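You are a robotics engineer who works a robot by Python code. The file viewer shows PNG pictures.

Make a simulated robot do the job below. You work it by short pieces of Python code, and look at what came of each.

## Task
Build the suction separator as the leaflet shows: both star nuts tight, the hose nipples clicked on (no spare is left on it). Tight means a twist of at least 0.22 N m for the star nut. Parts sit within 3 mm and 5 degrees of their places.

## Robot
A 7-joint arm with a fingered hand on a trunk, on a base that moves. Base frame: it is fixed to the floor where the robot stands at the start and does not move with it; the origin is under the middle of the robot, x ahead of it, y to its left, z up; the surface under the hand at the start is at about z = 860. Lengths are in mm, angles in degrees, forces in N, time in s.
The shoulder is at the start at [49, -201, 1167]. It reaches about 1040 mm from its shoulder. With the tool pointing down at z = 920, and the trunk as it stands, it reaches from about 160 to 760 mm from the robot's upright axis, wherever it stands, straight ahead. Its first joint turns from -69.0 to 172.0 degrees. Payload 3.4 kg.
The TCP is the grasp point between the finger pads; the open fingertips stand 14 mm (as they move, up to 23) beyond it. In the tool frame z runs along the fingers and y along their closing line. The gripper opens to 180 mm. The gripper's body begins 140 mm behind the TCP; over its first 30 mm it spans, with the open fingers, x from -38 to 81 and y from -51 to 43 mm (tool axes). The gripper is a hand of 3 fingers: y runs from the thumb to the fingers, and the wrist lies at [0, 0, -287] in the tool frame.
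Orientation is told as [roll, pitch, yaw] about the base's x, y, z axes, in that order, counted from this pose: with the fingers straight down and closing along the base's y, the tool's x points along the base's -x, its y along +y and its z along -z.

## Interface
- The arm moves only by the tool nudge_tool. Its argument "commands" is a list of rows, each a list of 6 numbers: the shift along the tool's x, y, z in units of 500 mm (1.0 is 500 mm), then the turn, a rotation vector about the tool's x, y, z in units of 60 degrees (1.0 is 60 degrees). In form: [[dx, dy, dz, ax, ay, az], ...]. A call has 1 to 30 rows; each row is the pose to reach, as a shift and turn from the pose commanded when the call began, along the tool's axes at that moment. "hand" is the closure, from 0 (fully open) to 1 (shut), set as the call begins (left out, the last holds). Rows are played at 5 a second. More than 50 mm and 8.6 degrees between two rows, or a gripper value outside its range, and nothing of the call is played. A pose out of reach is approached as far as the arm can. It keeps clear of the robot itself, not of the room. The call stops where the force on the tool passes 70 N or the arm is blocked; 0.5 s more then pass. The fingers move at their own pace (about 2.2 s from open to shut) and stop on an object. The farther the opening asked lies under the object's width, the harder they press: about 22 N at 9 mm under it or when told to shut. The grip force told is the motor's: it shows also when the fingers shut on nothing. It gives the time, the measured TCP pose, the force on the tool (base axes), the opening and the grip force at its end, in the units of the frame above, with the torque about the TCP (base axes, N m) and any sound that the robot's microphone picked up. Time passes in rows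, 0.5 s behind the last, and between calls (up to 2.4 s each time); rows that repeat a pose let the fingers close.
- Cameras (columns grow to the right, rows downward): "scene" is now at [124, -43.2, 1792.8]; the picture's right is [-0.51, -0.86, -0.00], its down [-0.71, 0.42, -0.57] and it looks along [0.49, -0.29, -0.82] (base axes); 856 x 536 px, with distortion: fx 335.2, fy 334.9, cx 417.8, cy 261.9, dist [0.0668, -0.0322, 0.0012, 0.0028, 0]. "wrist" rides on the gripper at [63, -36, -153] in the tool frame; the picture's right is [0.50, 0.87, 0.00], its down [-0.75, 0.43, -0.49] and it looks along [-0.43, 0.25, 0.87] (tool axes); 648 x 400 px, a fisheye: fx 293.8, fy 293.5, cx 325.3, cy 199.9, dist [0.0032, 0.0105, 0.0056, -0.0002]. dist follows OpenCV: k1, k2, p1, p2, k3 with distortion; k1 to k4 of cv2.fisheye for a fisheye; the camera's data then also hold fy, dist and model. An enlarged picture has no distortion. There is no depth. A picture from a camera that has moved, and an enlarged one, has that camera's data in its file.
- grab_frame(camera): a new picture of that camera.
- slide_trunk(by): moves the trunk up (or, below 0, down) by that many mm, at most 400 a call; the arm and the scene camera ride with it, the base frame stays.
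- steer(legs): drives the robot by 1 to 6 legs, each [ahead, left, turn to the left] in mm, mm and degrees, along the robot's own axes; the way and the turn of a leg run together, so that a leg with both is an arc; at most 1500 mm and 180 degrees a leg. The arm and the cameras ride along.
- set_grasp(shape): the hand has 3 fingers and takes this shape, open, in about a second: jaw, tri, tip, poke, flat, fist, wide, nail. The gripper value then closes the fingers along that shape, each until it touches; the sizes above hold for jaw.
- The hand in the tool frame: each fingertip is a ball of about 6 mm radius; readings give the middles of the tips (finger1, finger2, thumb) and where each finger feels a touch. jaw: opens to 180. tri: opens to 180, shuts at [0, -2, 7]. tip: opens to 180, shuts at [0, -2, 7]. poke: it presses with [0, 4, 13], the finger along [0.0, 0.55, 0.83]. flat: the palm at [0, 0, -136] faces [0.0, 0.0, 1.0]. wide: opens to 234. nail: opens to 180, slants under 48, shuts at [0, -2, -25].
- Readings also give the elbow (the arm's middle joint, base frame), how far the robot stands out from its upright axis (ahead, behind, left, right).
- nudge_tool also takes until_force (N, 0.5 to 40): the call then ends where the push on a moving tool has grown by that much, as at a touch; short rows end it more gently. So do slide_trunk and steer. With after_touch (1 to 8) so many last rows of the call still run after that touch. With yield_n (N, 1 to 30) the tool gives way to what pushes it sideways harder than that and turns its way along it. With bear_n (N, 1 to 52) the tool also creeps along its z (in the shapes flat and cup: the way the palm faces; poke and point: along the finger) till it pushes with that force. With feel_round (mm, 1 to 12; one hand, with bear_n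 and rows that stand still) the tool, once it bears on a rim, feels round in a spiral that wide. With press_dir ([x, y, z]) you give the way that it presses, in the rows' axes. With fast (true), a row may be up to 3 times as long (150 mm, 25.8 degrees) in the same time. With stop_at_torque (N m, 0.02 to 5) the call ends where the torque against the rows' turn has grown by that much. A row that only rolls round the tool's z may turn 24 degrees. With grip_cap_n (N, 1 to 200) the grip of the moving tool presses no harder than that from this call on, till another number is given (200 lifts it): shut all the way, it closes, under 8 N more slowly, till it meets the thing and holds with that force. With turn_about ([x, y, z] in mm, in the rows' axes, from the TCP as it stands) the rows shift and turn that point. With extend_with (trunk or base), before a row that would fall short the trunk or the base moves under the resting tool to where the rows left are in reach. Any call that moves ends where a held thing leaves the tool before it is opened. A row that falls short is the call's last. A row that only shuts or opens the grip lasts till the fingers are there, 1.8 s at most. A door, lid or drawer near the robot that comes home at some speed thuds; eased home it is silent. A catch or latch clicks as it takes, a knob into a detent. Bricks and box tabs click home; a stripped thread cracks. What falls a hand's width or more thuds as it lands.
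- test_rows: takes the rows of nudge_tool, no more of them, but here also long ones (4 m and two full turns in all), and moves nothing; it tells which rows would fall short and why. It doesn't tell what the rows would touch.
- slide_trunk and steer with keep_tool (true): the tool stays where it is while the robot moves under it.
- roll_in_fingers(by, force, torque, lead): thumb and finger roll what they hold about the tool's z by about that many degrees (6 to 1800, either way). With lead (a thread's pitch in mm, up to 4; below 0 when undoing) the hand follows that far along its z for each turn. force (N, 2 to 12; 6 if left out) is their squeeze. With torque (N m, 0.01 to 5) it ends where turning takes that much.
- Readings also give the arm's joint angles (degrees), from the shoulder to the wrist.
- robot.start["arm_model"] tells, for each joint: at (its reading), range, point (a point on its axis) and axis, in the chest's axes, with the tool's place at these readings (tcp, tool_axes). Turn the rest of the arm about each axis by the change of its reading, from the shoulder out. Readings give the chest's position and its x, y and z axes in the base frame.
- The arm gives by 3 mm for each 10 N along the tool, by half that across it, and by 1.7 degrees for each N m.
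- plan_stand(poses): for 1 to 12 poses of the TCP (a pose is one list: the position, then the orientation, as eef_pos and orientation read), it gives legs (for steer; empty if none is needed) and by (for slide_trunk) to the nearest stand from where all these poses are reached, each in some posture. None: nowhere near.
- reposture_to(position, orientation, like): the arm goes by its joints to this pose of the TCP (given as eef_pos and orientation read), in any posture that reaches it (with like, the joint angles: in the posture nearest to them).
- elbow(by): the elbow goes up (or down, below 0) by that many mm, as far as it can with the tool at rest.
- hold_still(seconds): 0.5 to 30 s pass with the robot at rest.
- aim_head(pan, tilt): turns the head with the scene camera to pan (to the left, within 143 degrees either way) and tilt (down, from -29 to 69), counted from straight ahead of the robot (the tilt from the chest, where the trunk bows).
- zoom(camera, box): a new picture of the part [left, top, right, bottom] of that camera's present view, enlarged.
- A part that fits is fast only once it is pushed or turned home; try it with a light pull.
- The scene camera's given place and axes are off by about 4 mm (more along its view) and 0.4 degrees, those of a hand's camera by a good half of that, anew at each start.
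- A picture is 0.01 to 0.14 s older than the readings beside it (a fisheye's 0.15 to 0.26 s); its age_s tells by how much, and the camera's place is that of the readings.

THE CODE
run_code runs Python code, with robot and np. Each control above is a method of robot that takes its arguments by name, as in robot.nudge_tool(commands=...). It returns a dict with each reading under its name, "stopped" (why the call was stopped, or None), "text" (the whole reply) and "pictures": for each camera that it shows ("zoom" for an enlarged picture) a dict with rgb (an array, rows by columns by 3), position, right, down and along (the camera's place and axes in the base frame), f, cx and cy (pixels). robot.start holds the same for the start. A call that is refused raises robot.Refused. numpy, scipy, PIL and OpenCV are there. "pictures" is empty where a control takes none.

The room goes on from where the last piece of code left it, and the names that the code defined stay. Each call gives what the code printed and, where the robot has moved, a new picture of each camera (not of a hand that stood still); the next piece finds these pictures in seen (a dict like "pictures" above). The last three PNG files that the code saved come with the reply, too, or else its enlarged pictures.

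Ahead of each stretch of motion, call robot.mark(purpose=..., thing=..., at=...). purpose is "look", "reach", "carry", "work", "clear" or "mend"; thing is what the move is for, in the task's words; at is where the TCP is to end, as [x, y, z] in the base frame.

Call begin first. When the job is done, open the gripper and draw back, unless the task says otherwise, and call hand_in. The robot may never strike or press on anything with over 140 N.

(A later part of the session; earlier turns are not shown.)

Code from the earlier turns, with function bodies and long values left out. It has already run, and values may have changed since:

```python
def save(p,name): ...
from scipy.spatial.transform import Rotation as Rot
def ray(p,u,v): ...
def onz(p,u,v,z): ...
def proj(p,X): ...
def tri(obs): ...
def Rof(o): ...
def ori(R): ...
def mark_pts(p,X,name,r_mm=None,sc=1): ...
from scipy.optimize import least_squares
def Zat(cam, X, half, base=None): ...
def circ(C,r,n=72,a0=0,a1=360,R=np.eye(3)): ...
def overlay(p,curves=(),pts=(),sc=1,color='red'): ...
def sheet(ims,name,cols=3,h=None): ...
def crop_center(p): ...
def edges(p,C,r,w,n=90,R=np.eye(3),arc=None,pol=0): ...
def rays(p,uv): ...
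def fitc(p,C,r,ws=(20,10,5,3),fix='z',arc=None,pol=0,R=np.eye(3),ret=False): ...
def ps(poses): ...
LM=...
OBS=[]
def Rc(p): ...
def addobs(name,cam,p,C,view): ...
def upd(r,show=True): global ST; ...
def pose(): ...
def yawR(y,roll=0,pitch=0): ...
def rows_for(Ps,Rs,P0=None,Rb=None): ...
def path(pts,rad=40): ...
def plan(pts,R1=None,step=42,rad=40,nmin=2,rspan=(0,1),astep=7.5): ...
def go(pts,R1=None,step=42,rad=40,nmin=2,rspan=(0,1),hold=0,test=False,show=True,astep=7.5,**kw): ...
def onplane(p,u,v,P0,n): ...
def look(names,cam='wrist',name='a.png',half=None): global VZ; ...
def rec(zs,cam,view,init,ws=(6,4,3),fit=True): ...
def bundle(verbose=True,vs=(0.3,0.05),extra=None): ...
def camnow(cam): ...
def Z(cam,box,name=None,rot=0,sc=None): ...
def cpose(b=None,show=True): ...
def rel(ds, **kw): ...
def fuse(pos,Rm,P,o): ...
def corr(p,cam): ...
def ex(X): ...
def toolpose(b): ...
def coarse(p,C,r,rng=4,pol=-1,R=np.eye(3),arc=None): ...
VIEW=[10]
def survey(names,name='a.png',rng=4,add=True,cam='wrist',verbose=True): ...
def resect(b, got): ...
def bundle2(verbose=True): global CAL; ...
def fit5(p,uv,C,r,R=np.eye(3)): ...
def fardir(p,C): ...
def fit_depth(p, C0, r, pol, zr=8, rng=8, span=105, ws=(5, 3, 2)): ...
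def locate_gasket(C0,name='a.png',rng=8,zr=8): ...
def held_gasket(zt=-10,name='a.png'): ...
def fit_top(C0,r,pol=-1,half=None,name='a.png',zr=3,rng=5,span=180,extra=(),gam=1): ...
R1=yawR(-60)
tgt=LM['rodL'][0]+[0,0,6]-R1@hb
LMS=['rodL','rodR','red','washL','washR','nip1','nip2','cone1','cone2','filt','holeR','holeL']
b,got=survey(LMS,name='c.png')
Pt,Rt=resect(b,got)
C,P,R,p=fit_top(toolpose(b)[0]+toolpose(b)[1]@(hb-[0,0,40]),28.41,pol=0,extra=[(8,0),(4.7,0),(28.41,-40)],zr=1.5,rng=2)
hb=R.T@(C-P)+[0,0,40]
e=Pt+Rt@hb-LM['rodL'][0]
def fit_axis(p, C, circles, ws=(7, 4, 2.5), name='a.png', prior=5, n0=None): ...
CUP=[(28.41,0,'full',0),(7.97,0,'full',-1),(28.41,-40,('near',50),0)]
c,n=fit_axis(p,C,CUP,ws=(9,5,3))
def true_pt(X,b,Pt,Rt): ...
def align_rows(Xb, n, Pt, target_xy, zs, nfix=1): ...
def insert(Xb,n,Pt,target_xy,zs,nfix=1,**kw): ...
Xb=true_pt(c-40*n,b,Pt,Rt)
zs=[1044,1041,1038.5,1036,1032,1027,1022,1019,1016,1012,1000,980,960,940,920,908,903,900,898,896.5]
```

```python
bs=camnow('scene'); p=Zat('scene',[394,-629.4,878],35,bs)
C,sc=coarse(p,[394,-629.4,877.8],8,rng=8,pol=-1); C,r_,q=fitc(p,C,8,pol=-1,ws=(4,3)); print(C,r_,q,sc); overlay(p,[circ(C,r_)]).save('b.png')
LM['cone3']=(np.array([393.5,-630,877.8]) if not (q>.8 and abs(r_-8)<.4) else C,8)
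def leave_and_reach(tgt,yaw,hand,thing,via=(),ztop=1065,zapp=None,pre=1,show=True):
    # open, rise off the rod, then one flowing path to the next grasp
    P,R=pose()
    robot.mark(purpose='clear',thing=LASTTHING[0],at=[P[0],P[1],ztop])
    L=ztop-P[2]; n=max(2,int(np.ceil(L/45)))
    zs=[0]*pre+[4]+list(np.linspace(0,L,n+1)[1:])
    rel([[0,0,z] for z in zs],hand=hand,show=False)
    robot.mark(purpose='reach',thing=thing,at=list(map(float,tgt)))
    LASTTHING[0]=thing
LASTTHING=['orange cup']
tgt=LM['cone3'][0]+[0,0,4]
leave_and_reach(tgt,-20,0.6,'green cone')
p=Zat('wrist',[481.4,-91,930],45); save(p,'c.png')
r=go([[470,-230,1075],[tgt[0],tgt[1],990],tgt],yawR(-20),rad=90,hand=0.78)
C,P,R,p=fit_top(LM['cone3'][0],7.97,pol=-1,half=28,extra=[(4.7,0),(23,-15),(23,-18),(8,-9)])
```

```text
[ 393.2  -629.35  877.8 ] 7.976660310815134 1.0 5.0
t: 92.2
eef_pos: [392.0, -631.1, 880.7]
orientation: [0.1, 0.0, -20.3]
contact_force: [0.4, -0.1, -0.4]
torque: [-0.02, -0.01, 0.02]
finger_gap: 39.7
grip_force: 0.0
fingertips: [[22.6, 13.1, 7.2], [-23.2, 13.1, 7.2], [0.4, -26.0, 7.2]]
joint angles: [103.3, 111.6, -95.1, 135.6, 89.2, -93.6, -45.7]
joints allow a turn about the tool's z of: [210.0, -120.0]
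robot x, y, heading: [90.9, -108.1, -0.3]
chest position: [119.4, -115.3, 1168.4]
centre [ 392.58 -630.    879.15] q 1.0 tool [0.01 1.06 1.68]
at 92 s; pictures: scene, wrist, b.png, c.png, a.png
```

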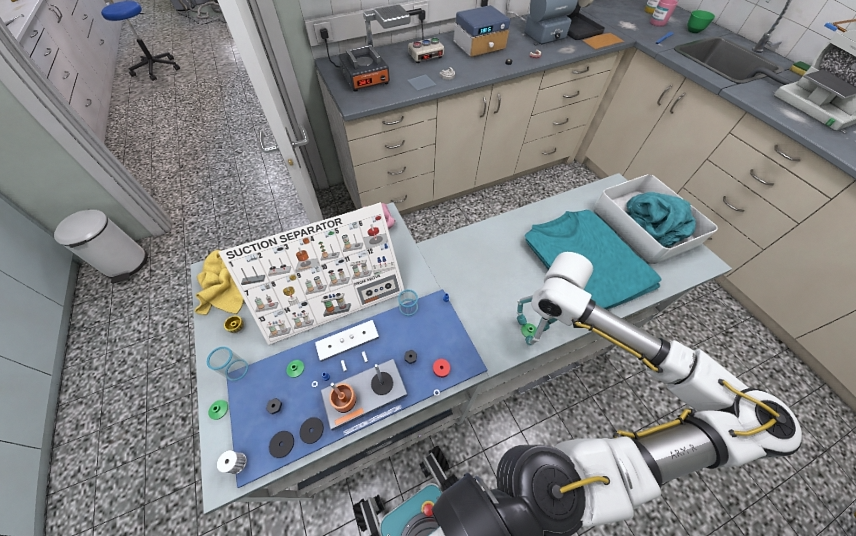

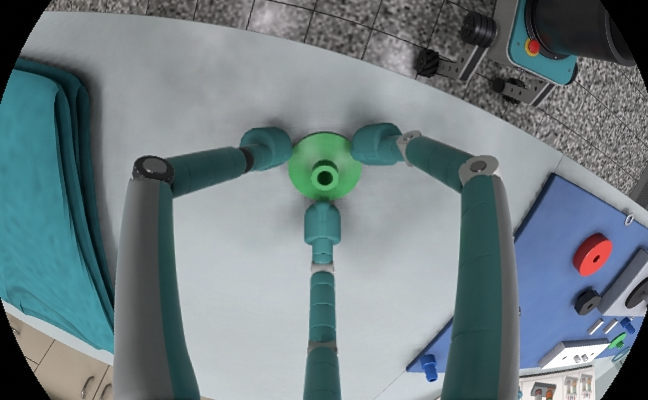

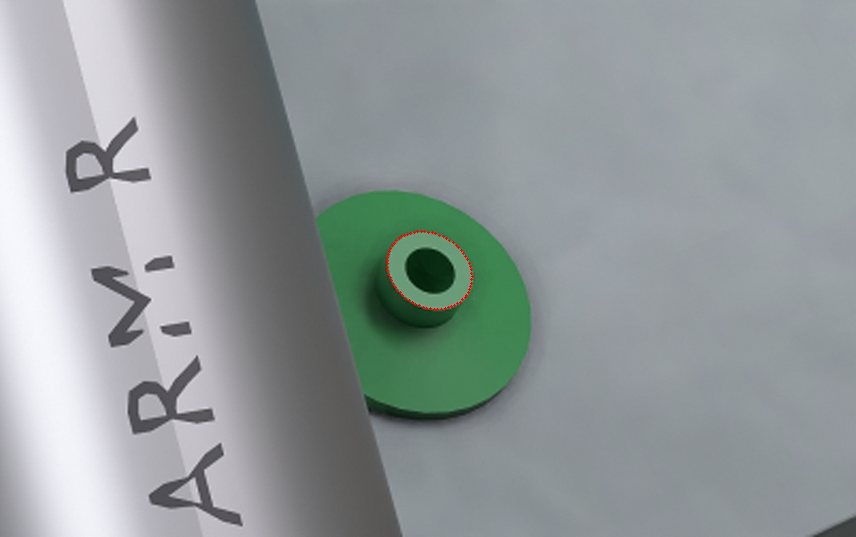

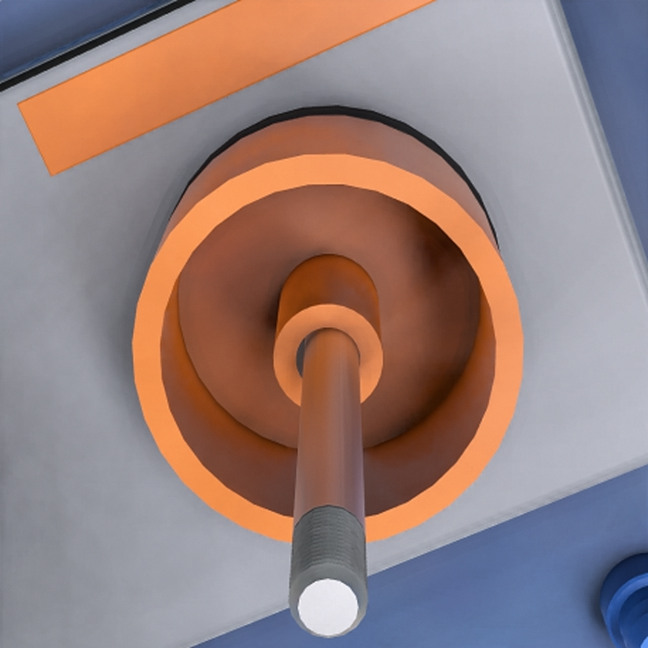

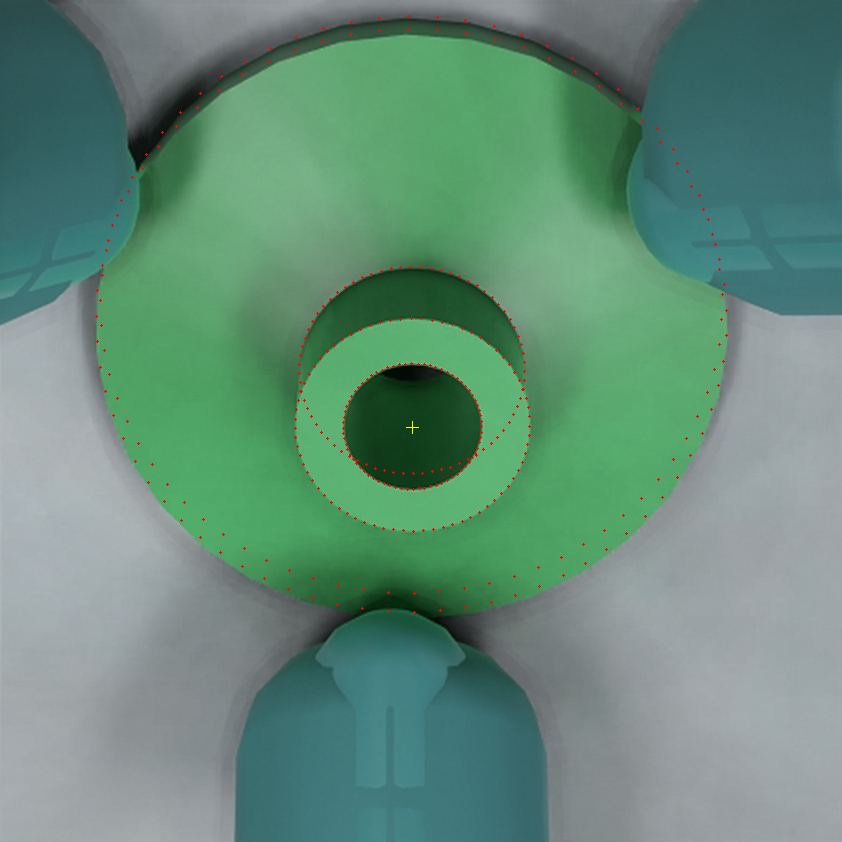

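```python
GC=np.array([-0.1,-0.9,0])
def grip(C,P,R,ztool,hand,cap,nrow=3,show=True):
    # shift so that point C comes to the grasp centre at tool height ztool, and close
    e=(C-P)-R@(GC+[0,0,ztool])
    return rel([e]*nrow,hand=hand,grip_cap_n=cap,show=show)
CONE=[(7.97,0,'full',-1),(4.68,0,'full',1),(22.93,-14,('near',45),0),(7.97,-9,('near',50),0)]
def carry_to_rod(rod,hb,yaw,clear=6,via=(),zpass=None,step=46,lift=40):
    R1=yawR(yaw); tgt=LM[rod][0]+[0,0,clear]-R1@hb; P,R=pose()
    zp=max(tgt[2]+12,1070) if zpass is None else zpass
    pts=[[P[0],P[1],P[2]+lift]]+[[v[0],v[1],v[2] if len(v)>2 else zp] for v in via]+[[tgt[0],tgt[1],zp],tgt]
    return go(pts,R1,step=step,rad=50,rspan=(0.08,0.92))
def aim(rod,htop,circles,H,names=None,ws=(12,7,4,2.5),r0=None,half=None):
    b,got=survey([k for k in (names or LMS) if k!=rod],name=None,verbose=False)
    Pt,Rt=resect(b,got); print(list(got))
    P,R=toolpose(b); C=P+R@htop
    p=Zat('wrist',C-[0,0,H/3],half or max(c[0] for c in circles)*1.2+4,b)
    C,sc=coarse(p,C,circles[0][0],rng=3,pol=circles[0][3])
    c,n=fit_axis(p,C,circles,ws=ws)
    Xb=true_pt(c-H*n,b,Pt,Rt); print('in tool',R.T@(c-P),'bottom-rod',Xb-LM[rod][0])
    return Xb,n,Pt
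r=grip(C,P,R,3.2,0.985,6)
if r['grip_force']>3:
    robot.mark(purpose='carry',thing='green cone',at=[481.4,-91,1065])
    r=carry_to_rod('rodL',GC+[0,0,3.5+18],-60,via=[(430,-480,1075),(470,-250,1080)],zpass=1080)
    Xb,n,Pt=aim('rodL',GC+[0,0,3.5],CONE,18)
```

```text
t: 93.3
eef_pos: [392.9, -629.1, 881.3]
orientation: [0.1, 0.0, -20.3]
contact_force: [-0.7, 0.2, 0.8]
mean force: [-0.25, 0.06, 0.37]
torque: [0.01, -0.01, 0.04]
finger_gap: 11.5
grip_force: 0.0
fingertips: [[12.2, 6.7, 7.1], [-12.4, 7.7, 6.9], [0.0, -10.8, 8.0]]
touch: [[10.5, 8.3, 13.1], [-6.7, 5.5, 7.0], [-0.3, -6.5, 8.1]]
joint angles: [106.1, 111.6, -97.6, 135.8, 88.7, -94.6, -45.4]
joints allow a turn about the tool's z of: [210.0, -120.0]
robot x, y, heading: [90.9, -108.1, -0.3]
chest position: [119.5, -114.3, 1170.8]
at 93 s; pictures: scene, wrist
```

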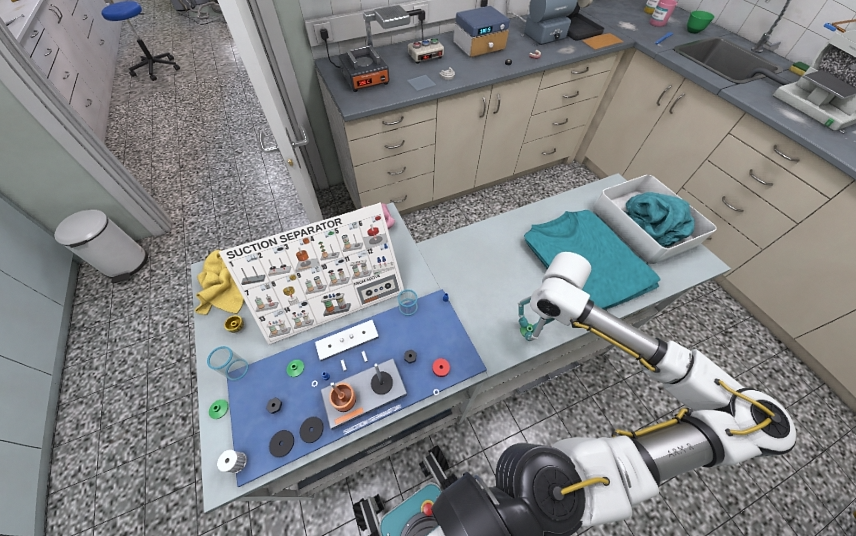

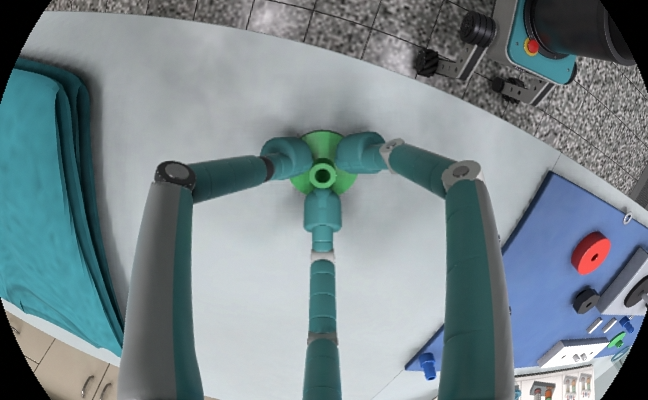

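```python
r=upd(robot.hold_still(seconds=0.5))
P,R=pose(); p=Zat('wrist',P+R@[0,0,6],28); save(p,'a.png')
```

```text
t: 93.8
eef_pos: [393.4, -628.8, 881.6]
orientation: [0.1, 0.0, -20.3]
contact_force: [0.3, -0.1, 0.9]
mean force: [-0.21, 0.11, 1.25]
torque: [0.07, -0.01, 0.0]
finger_gap: 9.8
grip_force: 4.2
fingertips: [[9.8, 5.8, 7.3], [-12.4, 7.7, 6.9], [0.1, -8.8, 6.6]]
touch: [[5.4, 5.9, 8.7], [-8.7, 6.1, 9.3], [-2.5, -5.0, 7.0]]
joint angles: [106.1, 111.5, -97.6, 135.7, 88.7, -94.6, -45.3]
robot x, y, heading: [90.9, -108.1, -0.3]
chest position: [119.5, -114.3, 1170.8]
at 94 s; pictures: scene, wrist, a.png
```

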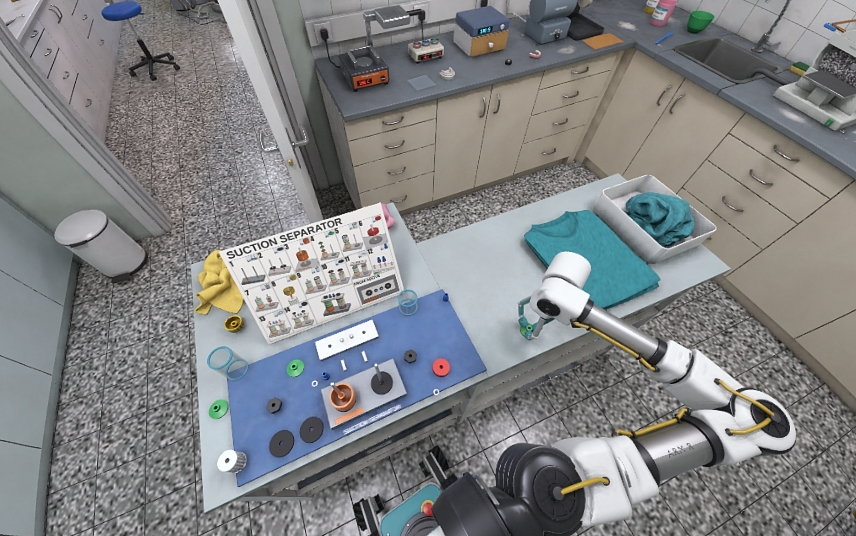

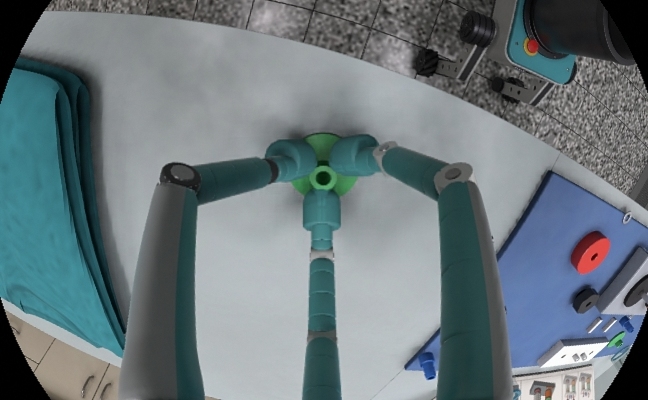

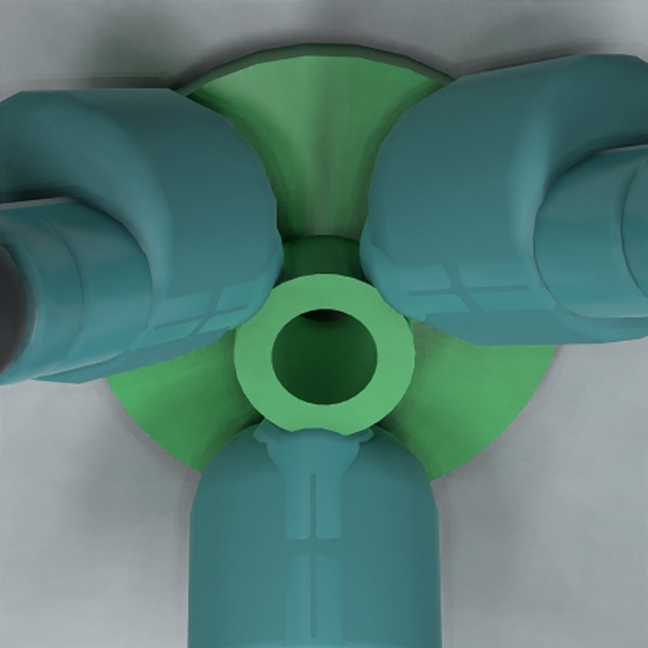

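```python
robot.mark(purpose='carry',thing='green cone',at=[481.4,-91,1065])
r=carry_to_rod('rodL',GC+[0,0,3.5+18],-60,via=[(430,-480,1075),(470,-250,1080)],zpass=1080)
Xb,n,Pt=aim('rodL',GC+[0,0,3.5],CONE,18)
```

```text
t: 97.7
eef_pos: [478.7, -89.4, 1065.9]
orientation: [-0.1, -0.3, -59.9]
contact_force: [-0.5, -0.1, 0.5]
torque: [0.01, -0.06, 0.01]
finger_gap: 10.3
grip_force: 6.3
fingertips: [[9.7, 5.5, 6.9], [-11.8, 6.9, 5.9], [0.3, -8.5, 7.3]]
touch: [[5.6, 5.2, 7.2], [-8.3, 5.7, 7.2], [-1.0, -4.6, 7.2]]
joint angles: [120.8, 26.3, -80.6, 126.7, 120.3, -92.6, 72.7]
joints allow a turn about the tool's z of: [140.0, -250.0]
robot x, y, heading: [90.9, -108.2, -0.3]
chest position: [122.1, -110.3, 1166.6]
true TCP [ 478.82  -90.58 1066.35] shift [-0.09 -1.3   0.48] +- [0.21 0.31 0.17] rot [ 0.05 -0.02 -0.07] cost 3.3 n 7
['rodR', 'red', 'washR', 'cone2', 'filt', 'holeR', 'holeL']
top [ 481.53  -89.51 1062.06] tilt [-0.66  1.53] med 0.012
in tool [-1.5   2.16  3.82] bottom-rod [-0.45  0.11  6.56]
at 98 s; pictures: scene, wrist, a.png
```

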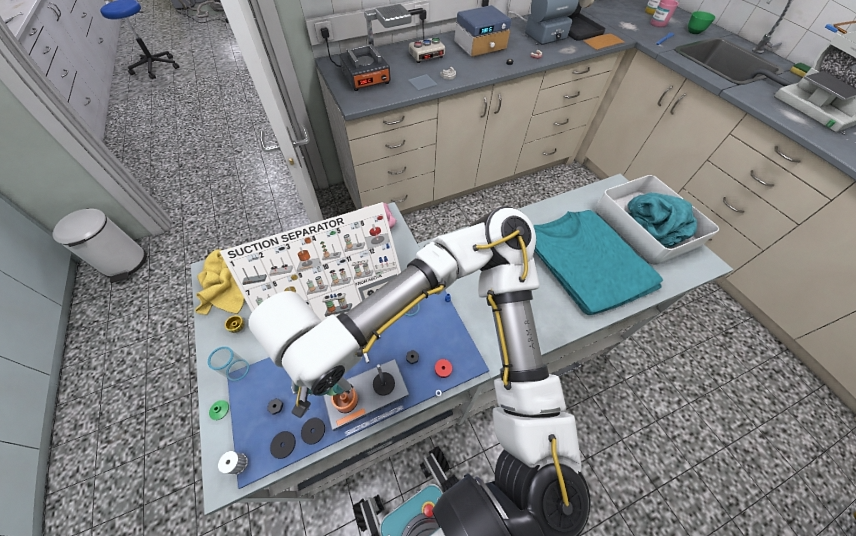

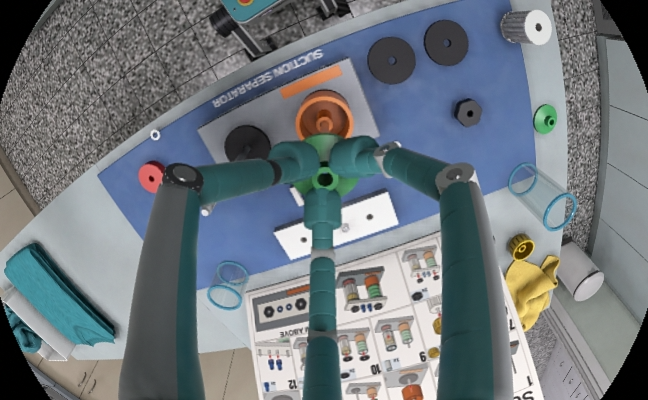

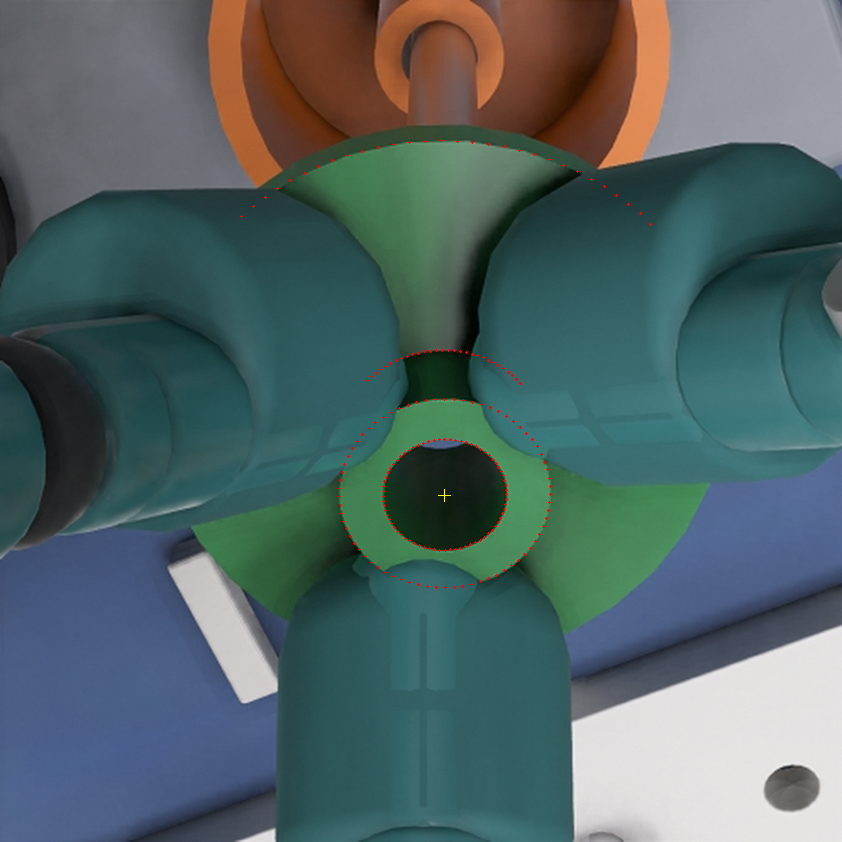

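```python
def zlist(z0,zf):
    zs=[min(z0-2,1043),1040,1038,1035.5,1031,1026,1022,1019,1016,1012]
    zs=[z for z in zs if z>zf+8]
    z=zs[-1]
    while z-20>zf+8: z-=20; zs.append(z)
    return zs+[zf+7,zf+3.5,zf+1,zf-0.5,zf-1.5]
robot.mark(purpose='carry',thing='green cone',at=[479,-90.6,960])
r=insert(Xb,n,Pt,LM['rodL'][0],zlist(Xb[2],938),until_force=4)
```

```text
t: 104.0
eef_pos: [478.9, -89.9, 960.1]
orientation: [1.6, -0.2, -59.9]
contact_force: [-1.4, 0.0, 0.7]
torque: [-0.01, -0.03, 0.0]
finger_gap: 11.5
grip_force: 6.5
fingertips: [[9.7, 5.5, 6.9], [-11.8, 6.9, 5.9], [0.1, -9.0, 7.3]]
touch: [[6.0, 4.6, 7.4], [-9.3, 5.7, 6.6], [-1.3, -5.5, 7.3]]
joint angles: [112.0, 27.3, -89.9, 135.2, 104.1, -85.1, 77.2]
joints allow a turn about the tool's z of: [100.0, -250.0]
robot x, y, heading: [90.9, -108.1, -0.3]
chest position: [122.4, -111.0, 1169.1]
stopped in row 18: the force on the tool changed by as much as was asked; the commanded pose now lies on the row's line, as far along as the tool got
at 104 s; pictures: scene, wrist
```

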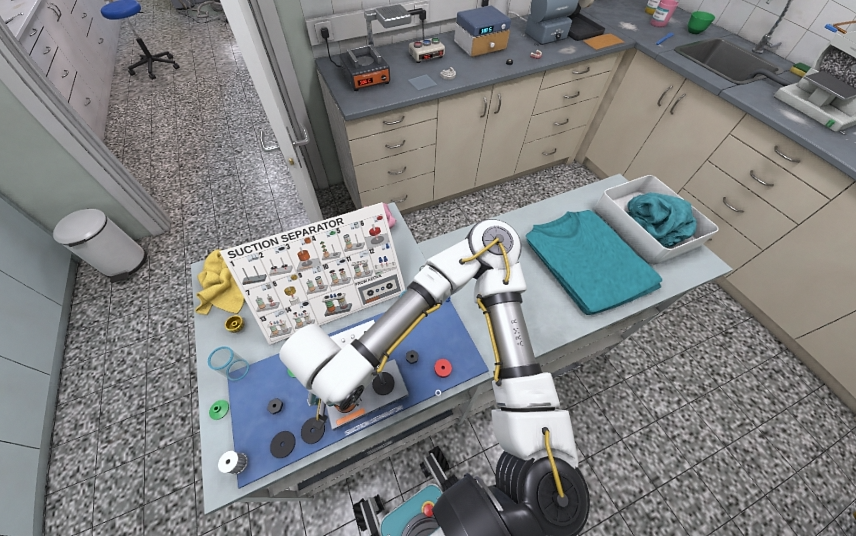

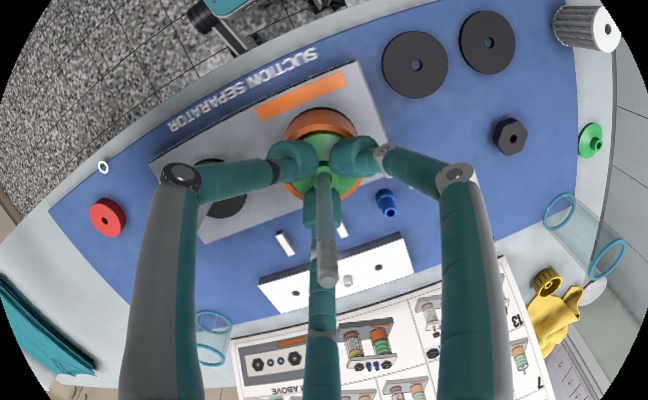

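```python
LMS.remove('cone1')
tgt=LM['cone1'][0]+[0,0,3.5]
leave_and_reach(tgt,-60,0.78,'green cone')
p=Zat('wrist',[481.4,-91,950],45); save(p,'c.png')
r=go([[tgt[0]-20,tgt[1]-10,1060],[tgt[0],tgt[1],960],tgt],yawR(-60),rad=70)
C,P,R,p=fit_top(LM['cone1'][0],7.97,pol=-1,half=28,extra=[(4.7,0),(23,-14),(8,-9)],zr=1.5)
```

```text
t: 109.5
eef_pos: [631.6, -6.0, 889.6]
orientation: [0.1, -0.2, -59.9]
contact_force: [-0.8, 0.9, 0.5]
torque: [0.01, -0.01, 0.03]
finger_gap: 40.3
grip_force: 0.0
fingertips: [[22.3, 13.8, 7.1], [-23.1, 13.1, 7.5], [-0.3, -26.4, 6.6]]
joint angles: [102.5, 11.5, -96.3, 100.6, 95.7, -84.1, 58.2]
joints allow a turn about the tool's z of: [150.0, -230.0]
robot x, y, heading: [91.0, -108.2, -0.3]
chest position: [122.3, -108.0, 1169.4]
centre [631.33  -7.02 884.48] q 1.0 tool [-0.56 -0.82  5.22]
at 109 s; pictures: scene, wrist, c.png, a.png
```

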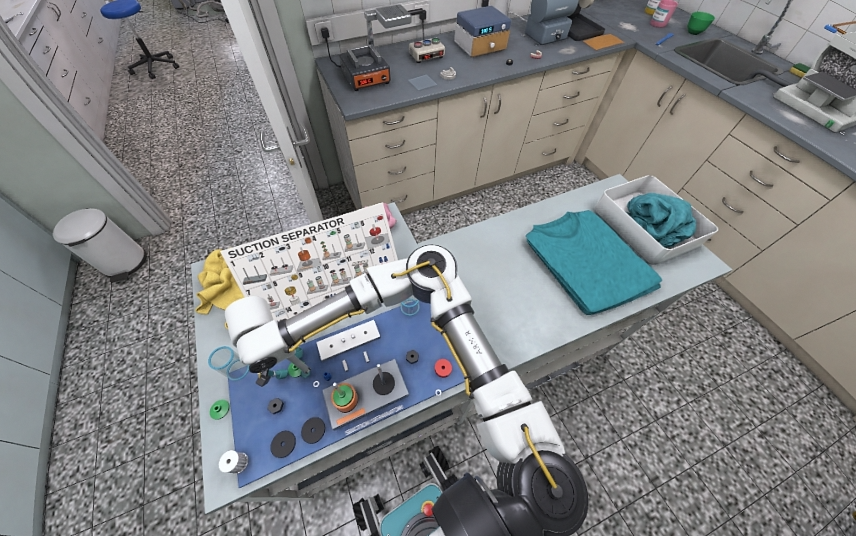

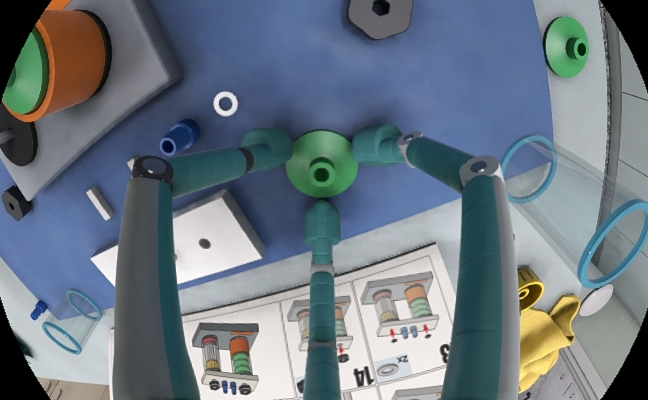

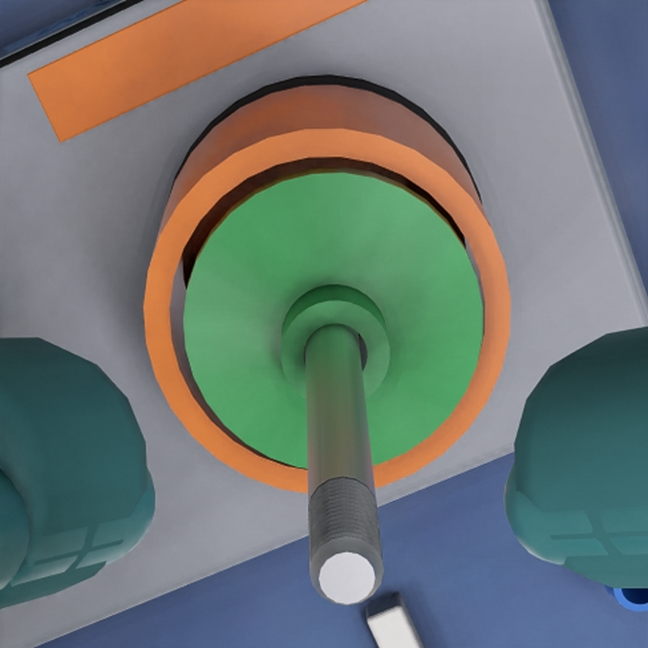

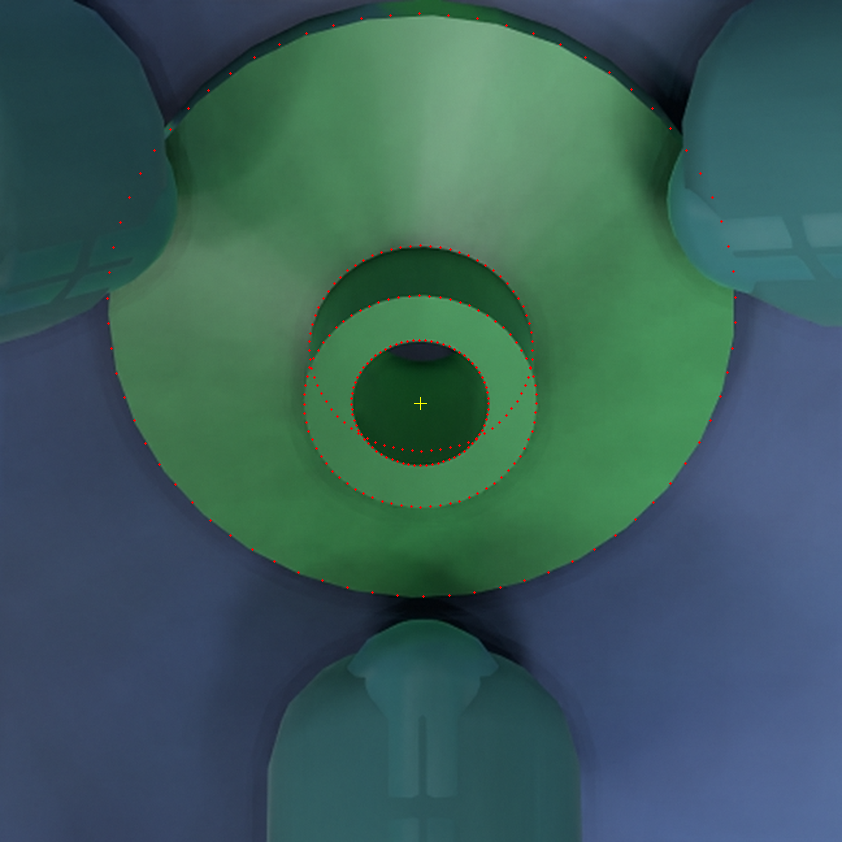

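```python
r=grip(C,P,R,3.8,0.985,6,nrow=6)
if r['grip_force']>3:
    robot.mark(purpose='carry',thing='green cone',at=[481.4,-91,1065])
    r=carry_to_rod('rodL',GC+[0,0,4+18],-60,via=[(600,-25,1080)],zpass=1080,lift=80)
    Xb,n,Pt=aim('rodL',GC+[0,0,4],CONE,18)
```

```text
t: 111.2
eef_pos: [633.2, -4.3, 890.9]
orientation: [0.4, -0.1, -59.9]
contact_force: [0.6, 2.3, 6.2]
mean force: [0.56, 0.25, 2.98]
torque: [0.06, -0.04, -0.01]
finger_gap: 9.9
grip_force: 0.0
fingertips: [[10.3, 6.4, 8.5], [-12.9, 6.9, 8.0], [0.2, -14.3, 7.9]]
touch: [[8.4, 6.9, 15.8], [-11.2, 5.2, 13.0], [-0.5, -8.2, 7.5]]
joint angles: [102.5, 11.4, -96.1, 100.5, 95.6, -84.0, 58.2]
joints allow a turn about the tool's z of: [150.0, -230.0]
robot x, y, heading: [90.9, -108.1, -0.3]
chest position: [121.5, -110.3, 1170.5]
at 111 s; pictures: scene, wrist
```

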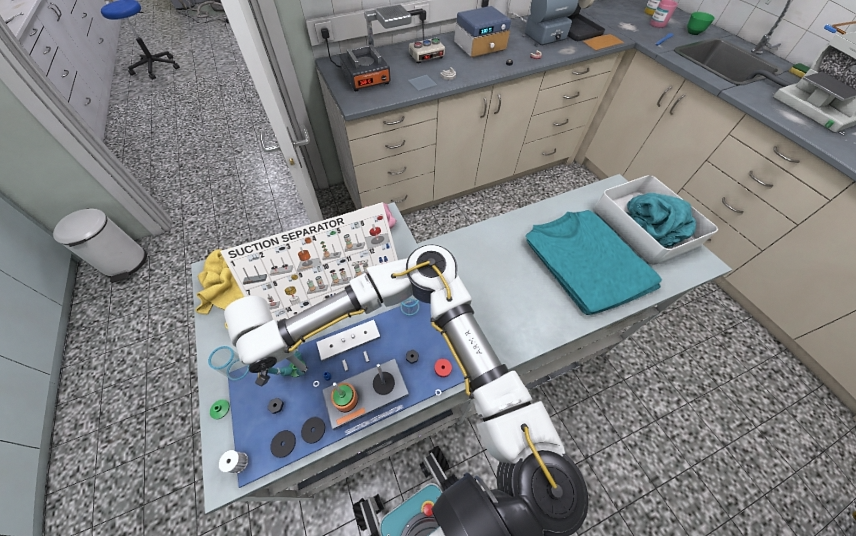

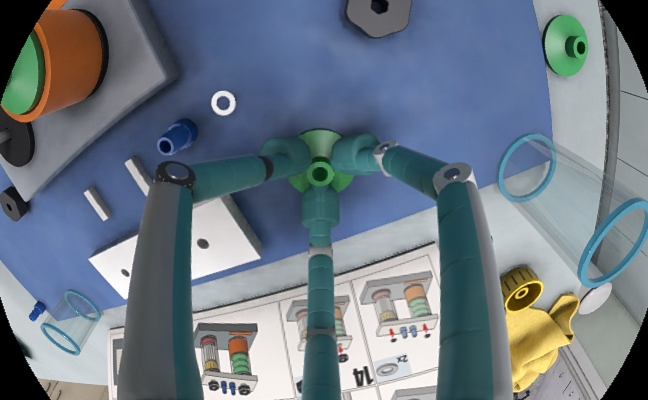

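```python
r=rel([[0,0,3.2]]*3)
P,R=pose(); p=Zat('wrist',P+R@[0,0,6],28); save(p,'a.png')
```

```text
t: 112.0
eef_pos: [632.3, -6.2, 890.9]
orientation: [0.2, 0.0, -59.9]
contact_force: [-0.6, 0.1, -0.4]
mean force: [0.01, 0.48, 1.16]
torque: [0.03, 0.03, 0.02]
finger_gap: 10.6
grip_force: 4.6
fingertips: [[8.3, 5.4, 8.2], [-10.8, 5.6, 6.9], [-0.1, -13.3, 6.9]]
touch: [[4.6, 3.5, 8.3], [-8.0, 4.1, 8.1], [-0.6, -9.3, 6.5]]
joint angles: [102.6, 11.6, -96.1, 100.6, 95.8, -84.2, 58.2]
joints allow a turn about the tool's z of: [150.0, -230.0]
robot x, y, heading: [90.9, -108.2, -0.3]
chest position: [122.0, -110.1, 1170.4]
at 112 s; pictures: scene, wrist, a.png
```

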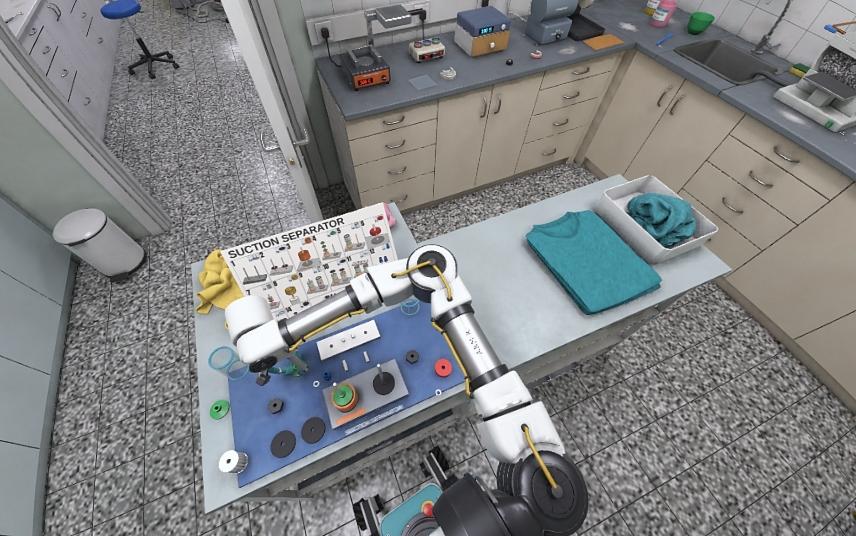

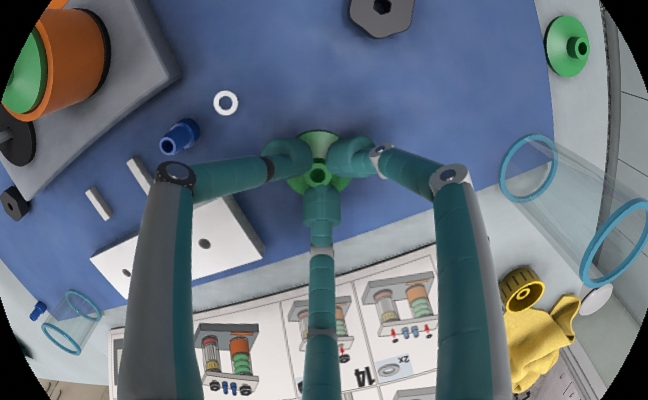

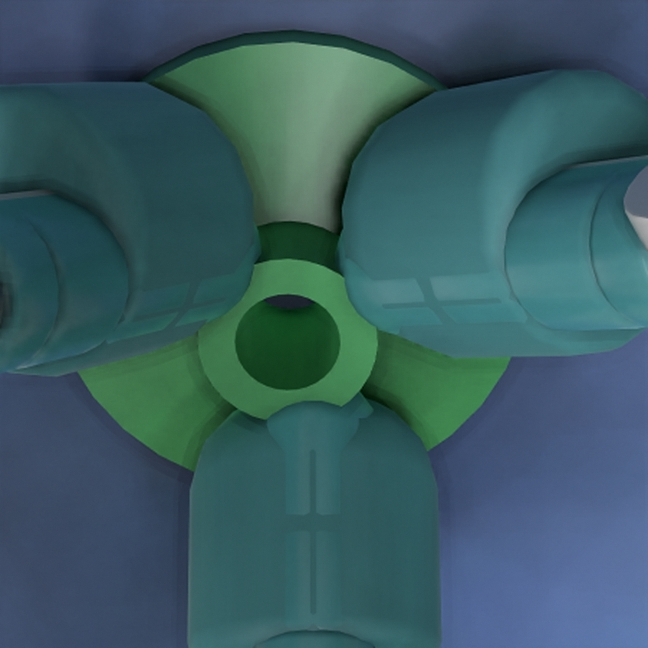

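```python
robot.mark(purpose='carry',thing='green cone',at=[481.4,-91,1066])
ht=np.array([-0.6,-3,5])
r=carry_to_rod('rodL',ht+[0,0,18],-60,via=[(600,-25,1080)],zpass=1080,lift=80)
Xb,n,Pt=aim('rodL',ht,CONE,18)
```

```text
t: 114.5
eef_pos: [483.5, -89.4, 1068.0]
orientation: [-0.1, 0.1, -59.9]
contact_force: [-0.2, 0.0, -0.5]
torque: [0.03, -0.01, 0.0]
finger_gap: 11.3
grip_force: 3.8
fingertips: [[6.9, 5.7, 8.2], [-13.0, 4.7, 6.8], [-0.1, -13.3, 6.9]]
touch: [[3.5, 2.7, 8.7], [-9.2, 2.9, 7.9], [-0.7, -7.9, 7.3]]
joint angles: [120.0, 26.3, -80.1, 125.7, 120.0, -93.4, 72.0]
joints allow a turn about the tool's z of: [140.0, -250.0]
robot x, y, heading: [90.9, -108.1, -0.3]
chest position: [123.5, -111.6, 1168.5]
true TCP [ 485.28  -89.62 1068.25] shift [ 1.61 -0.31  0.19] +- [0.25 0.32 0.17] rot [ 0.11 -0.43 -0.  ] cost 14.9 n 8
['rodR', 'red', 'washL', 'washR', 'cone2', 'filt', 'holeR', 'holeL']
top [ 482.52  -92.99 1063.67] tilt [-1.08  1.86] med 0.011
in tool [-2.63 -2.82  4.39] bottom-rod [ 2.31 -2.48  7.87]
at 115 s; pictures: scene, wrist, a.png
```

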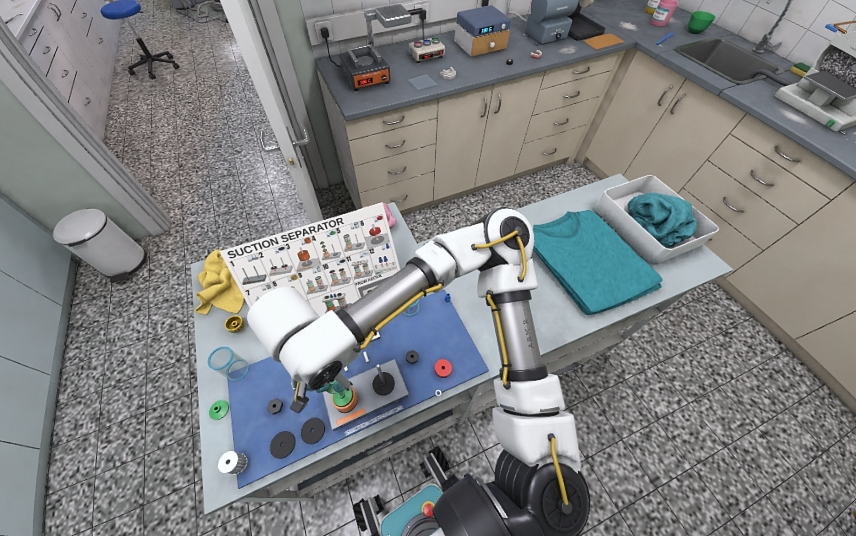

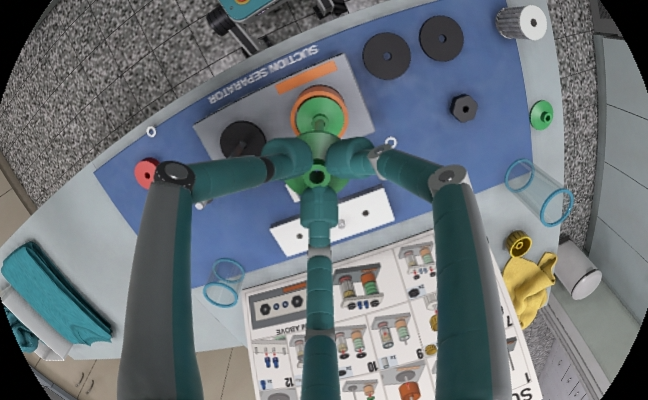

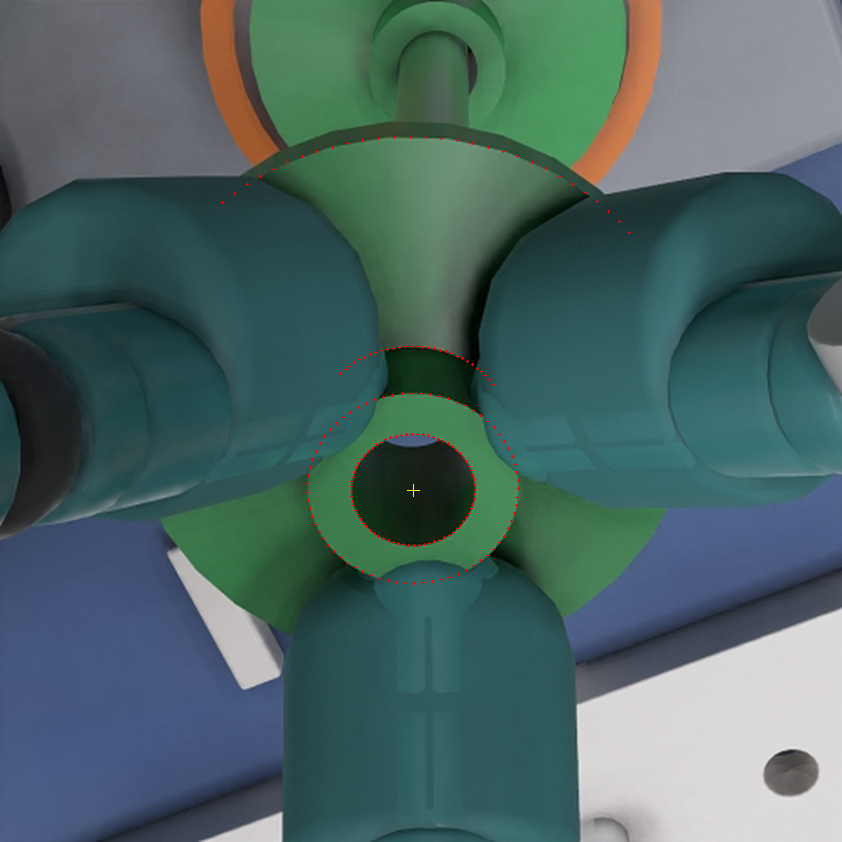

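```python
b,got=survey([k for k in LMS if k!='rodL'],name='b.png',add=False)
Pt,Rt=resect(b,got)
OBS[:]=[o for o in OBS if not (o[1]=='wrist' and o[5]==VIEW[0]-1)]
Xb,n,Pt=aim('rodL',np.array([-2.6,-2.8,4.4]),CONE,18)
```

```text
rodR d [-1.74  0.19] r 2.97/2.97 q 0.96 sc 5.0 
red d [-3.09 -0.95] r 22.63/22.60 q 0.93 sc 3.1 
washL d [-3.51 -0.07] r 7.80/7.85 q 0.99 sc 4.0 
washR d [-3.37 -1.08] r 7.87/7.85 q 1.00 sc 5.0 
nip1 d [-3.22  1.38] r 5.27/5.45 q 0.70 sc 1.9 REJ
nip2 d [-585.41 -465.74] r 753.61/5.40 q 1.00 sc 0.5 REJ
cone2 d [-4.21 -1.49] r 7.90/8.00 q 1.00 sc 3.9 
filt d [-2.79 -0.56] r 20.35/20.40 q 1.00 sc 5.0 
holeR d [-3.79  0.6 ] r 4.86/4.92 q 0.99 sc 5.0 
holeL d [-3.88  0.5 ] r 4.86/4.92 q 1.00 sc 5.0 
true TCP [ 485.28  -89.62 1068.25] shift [ 1.61 -0.31  0.19] +- [0.25 0.32 0.17] rot [ 0.11 -0.43 -0.  ] cost 14.9 n 8
true TCP [ 485.28  -89.62 1068.25] shift [ 1.61 -0.31  0.19] +- [0.25 0.32 0.17] rot [ 0.11 -0.43 -0.  ] cost 14.9 n 8
['rodR', 'red', 'washL', 'washR', 'cone2', 'filt', 'holeR', 'holeL']
top [ 482.51  -92.97 1063.75] tilt [-1.11  1.83] med 0.012
in tool [-2.6  -2.82  4.31] bottom-rod [ 2.3  -2.46  7.95]
at 115 s; pictures: b.png, a.png
```

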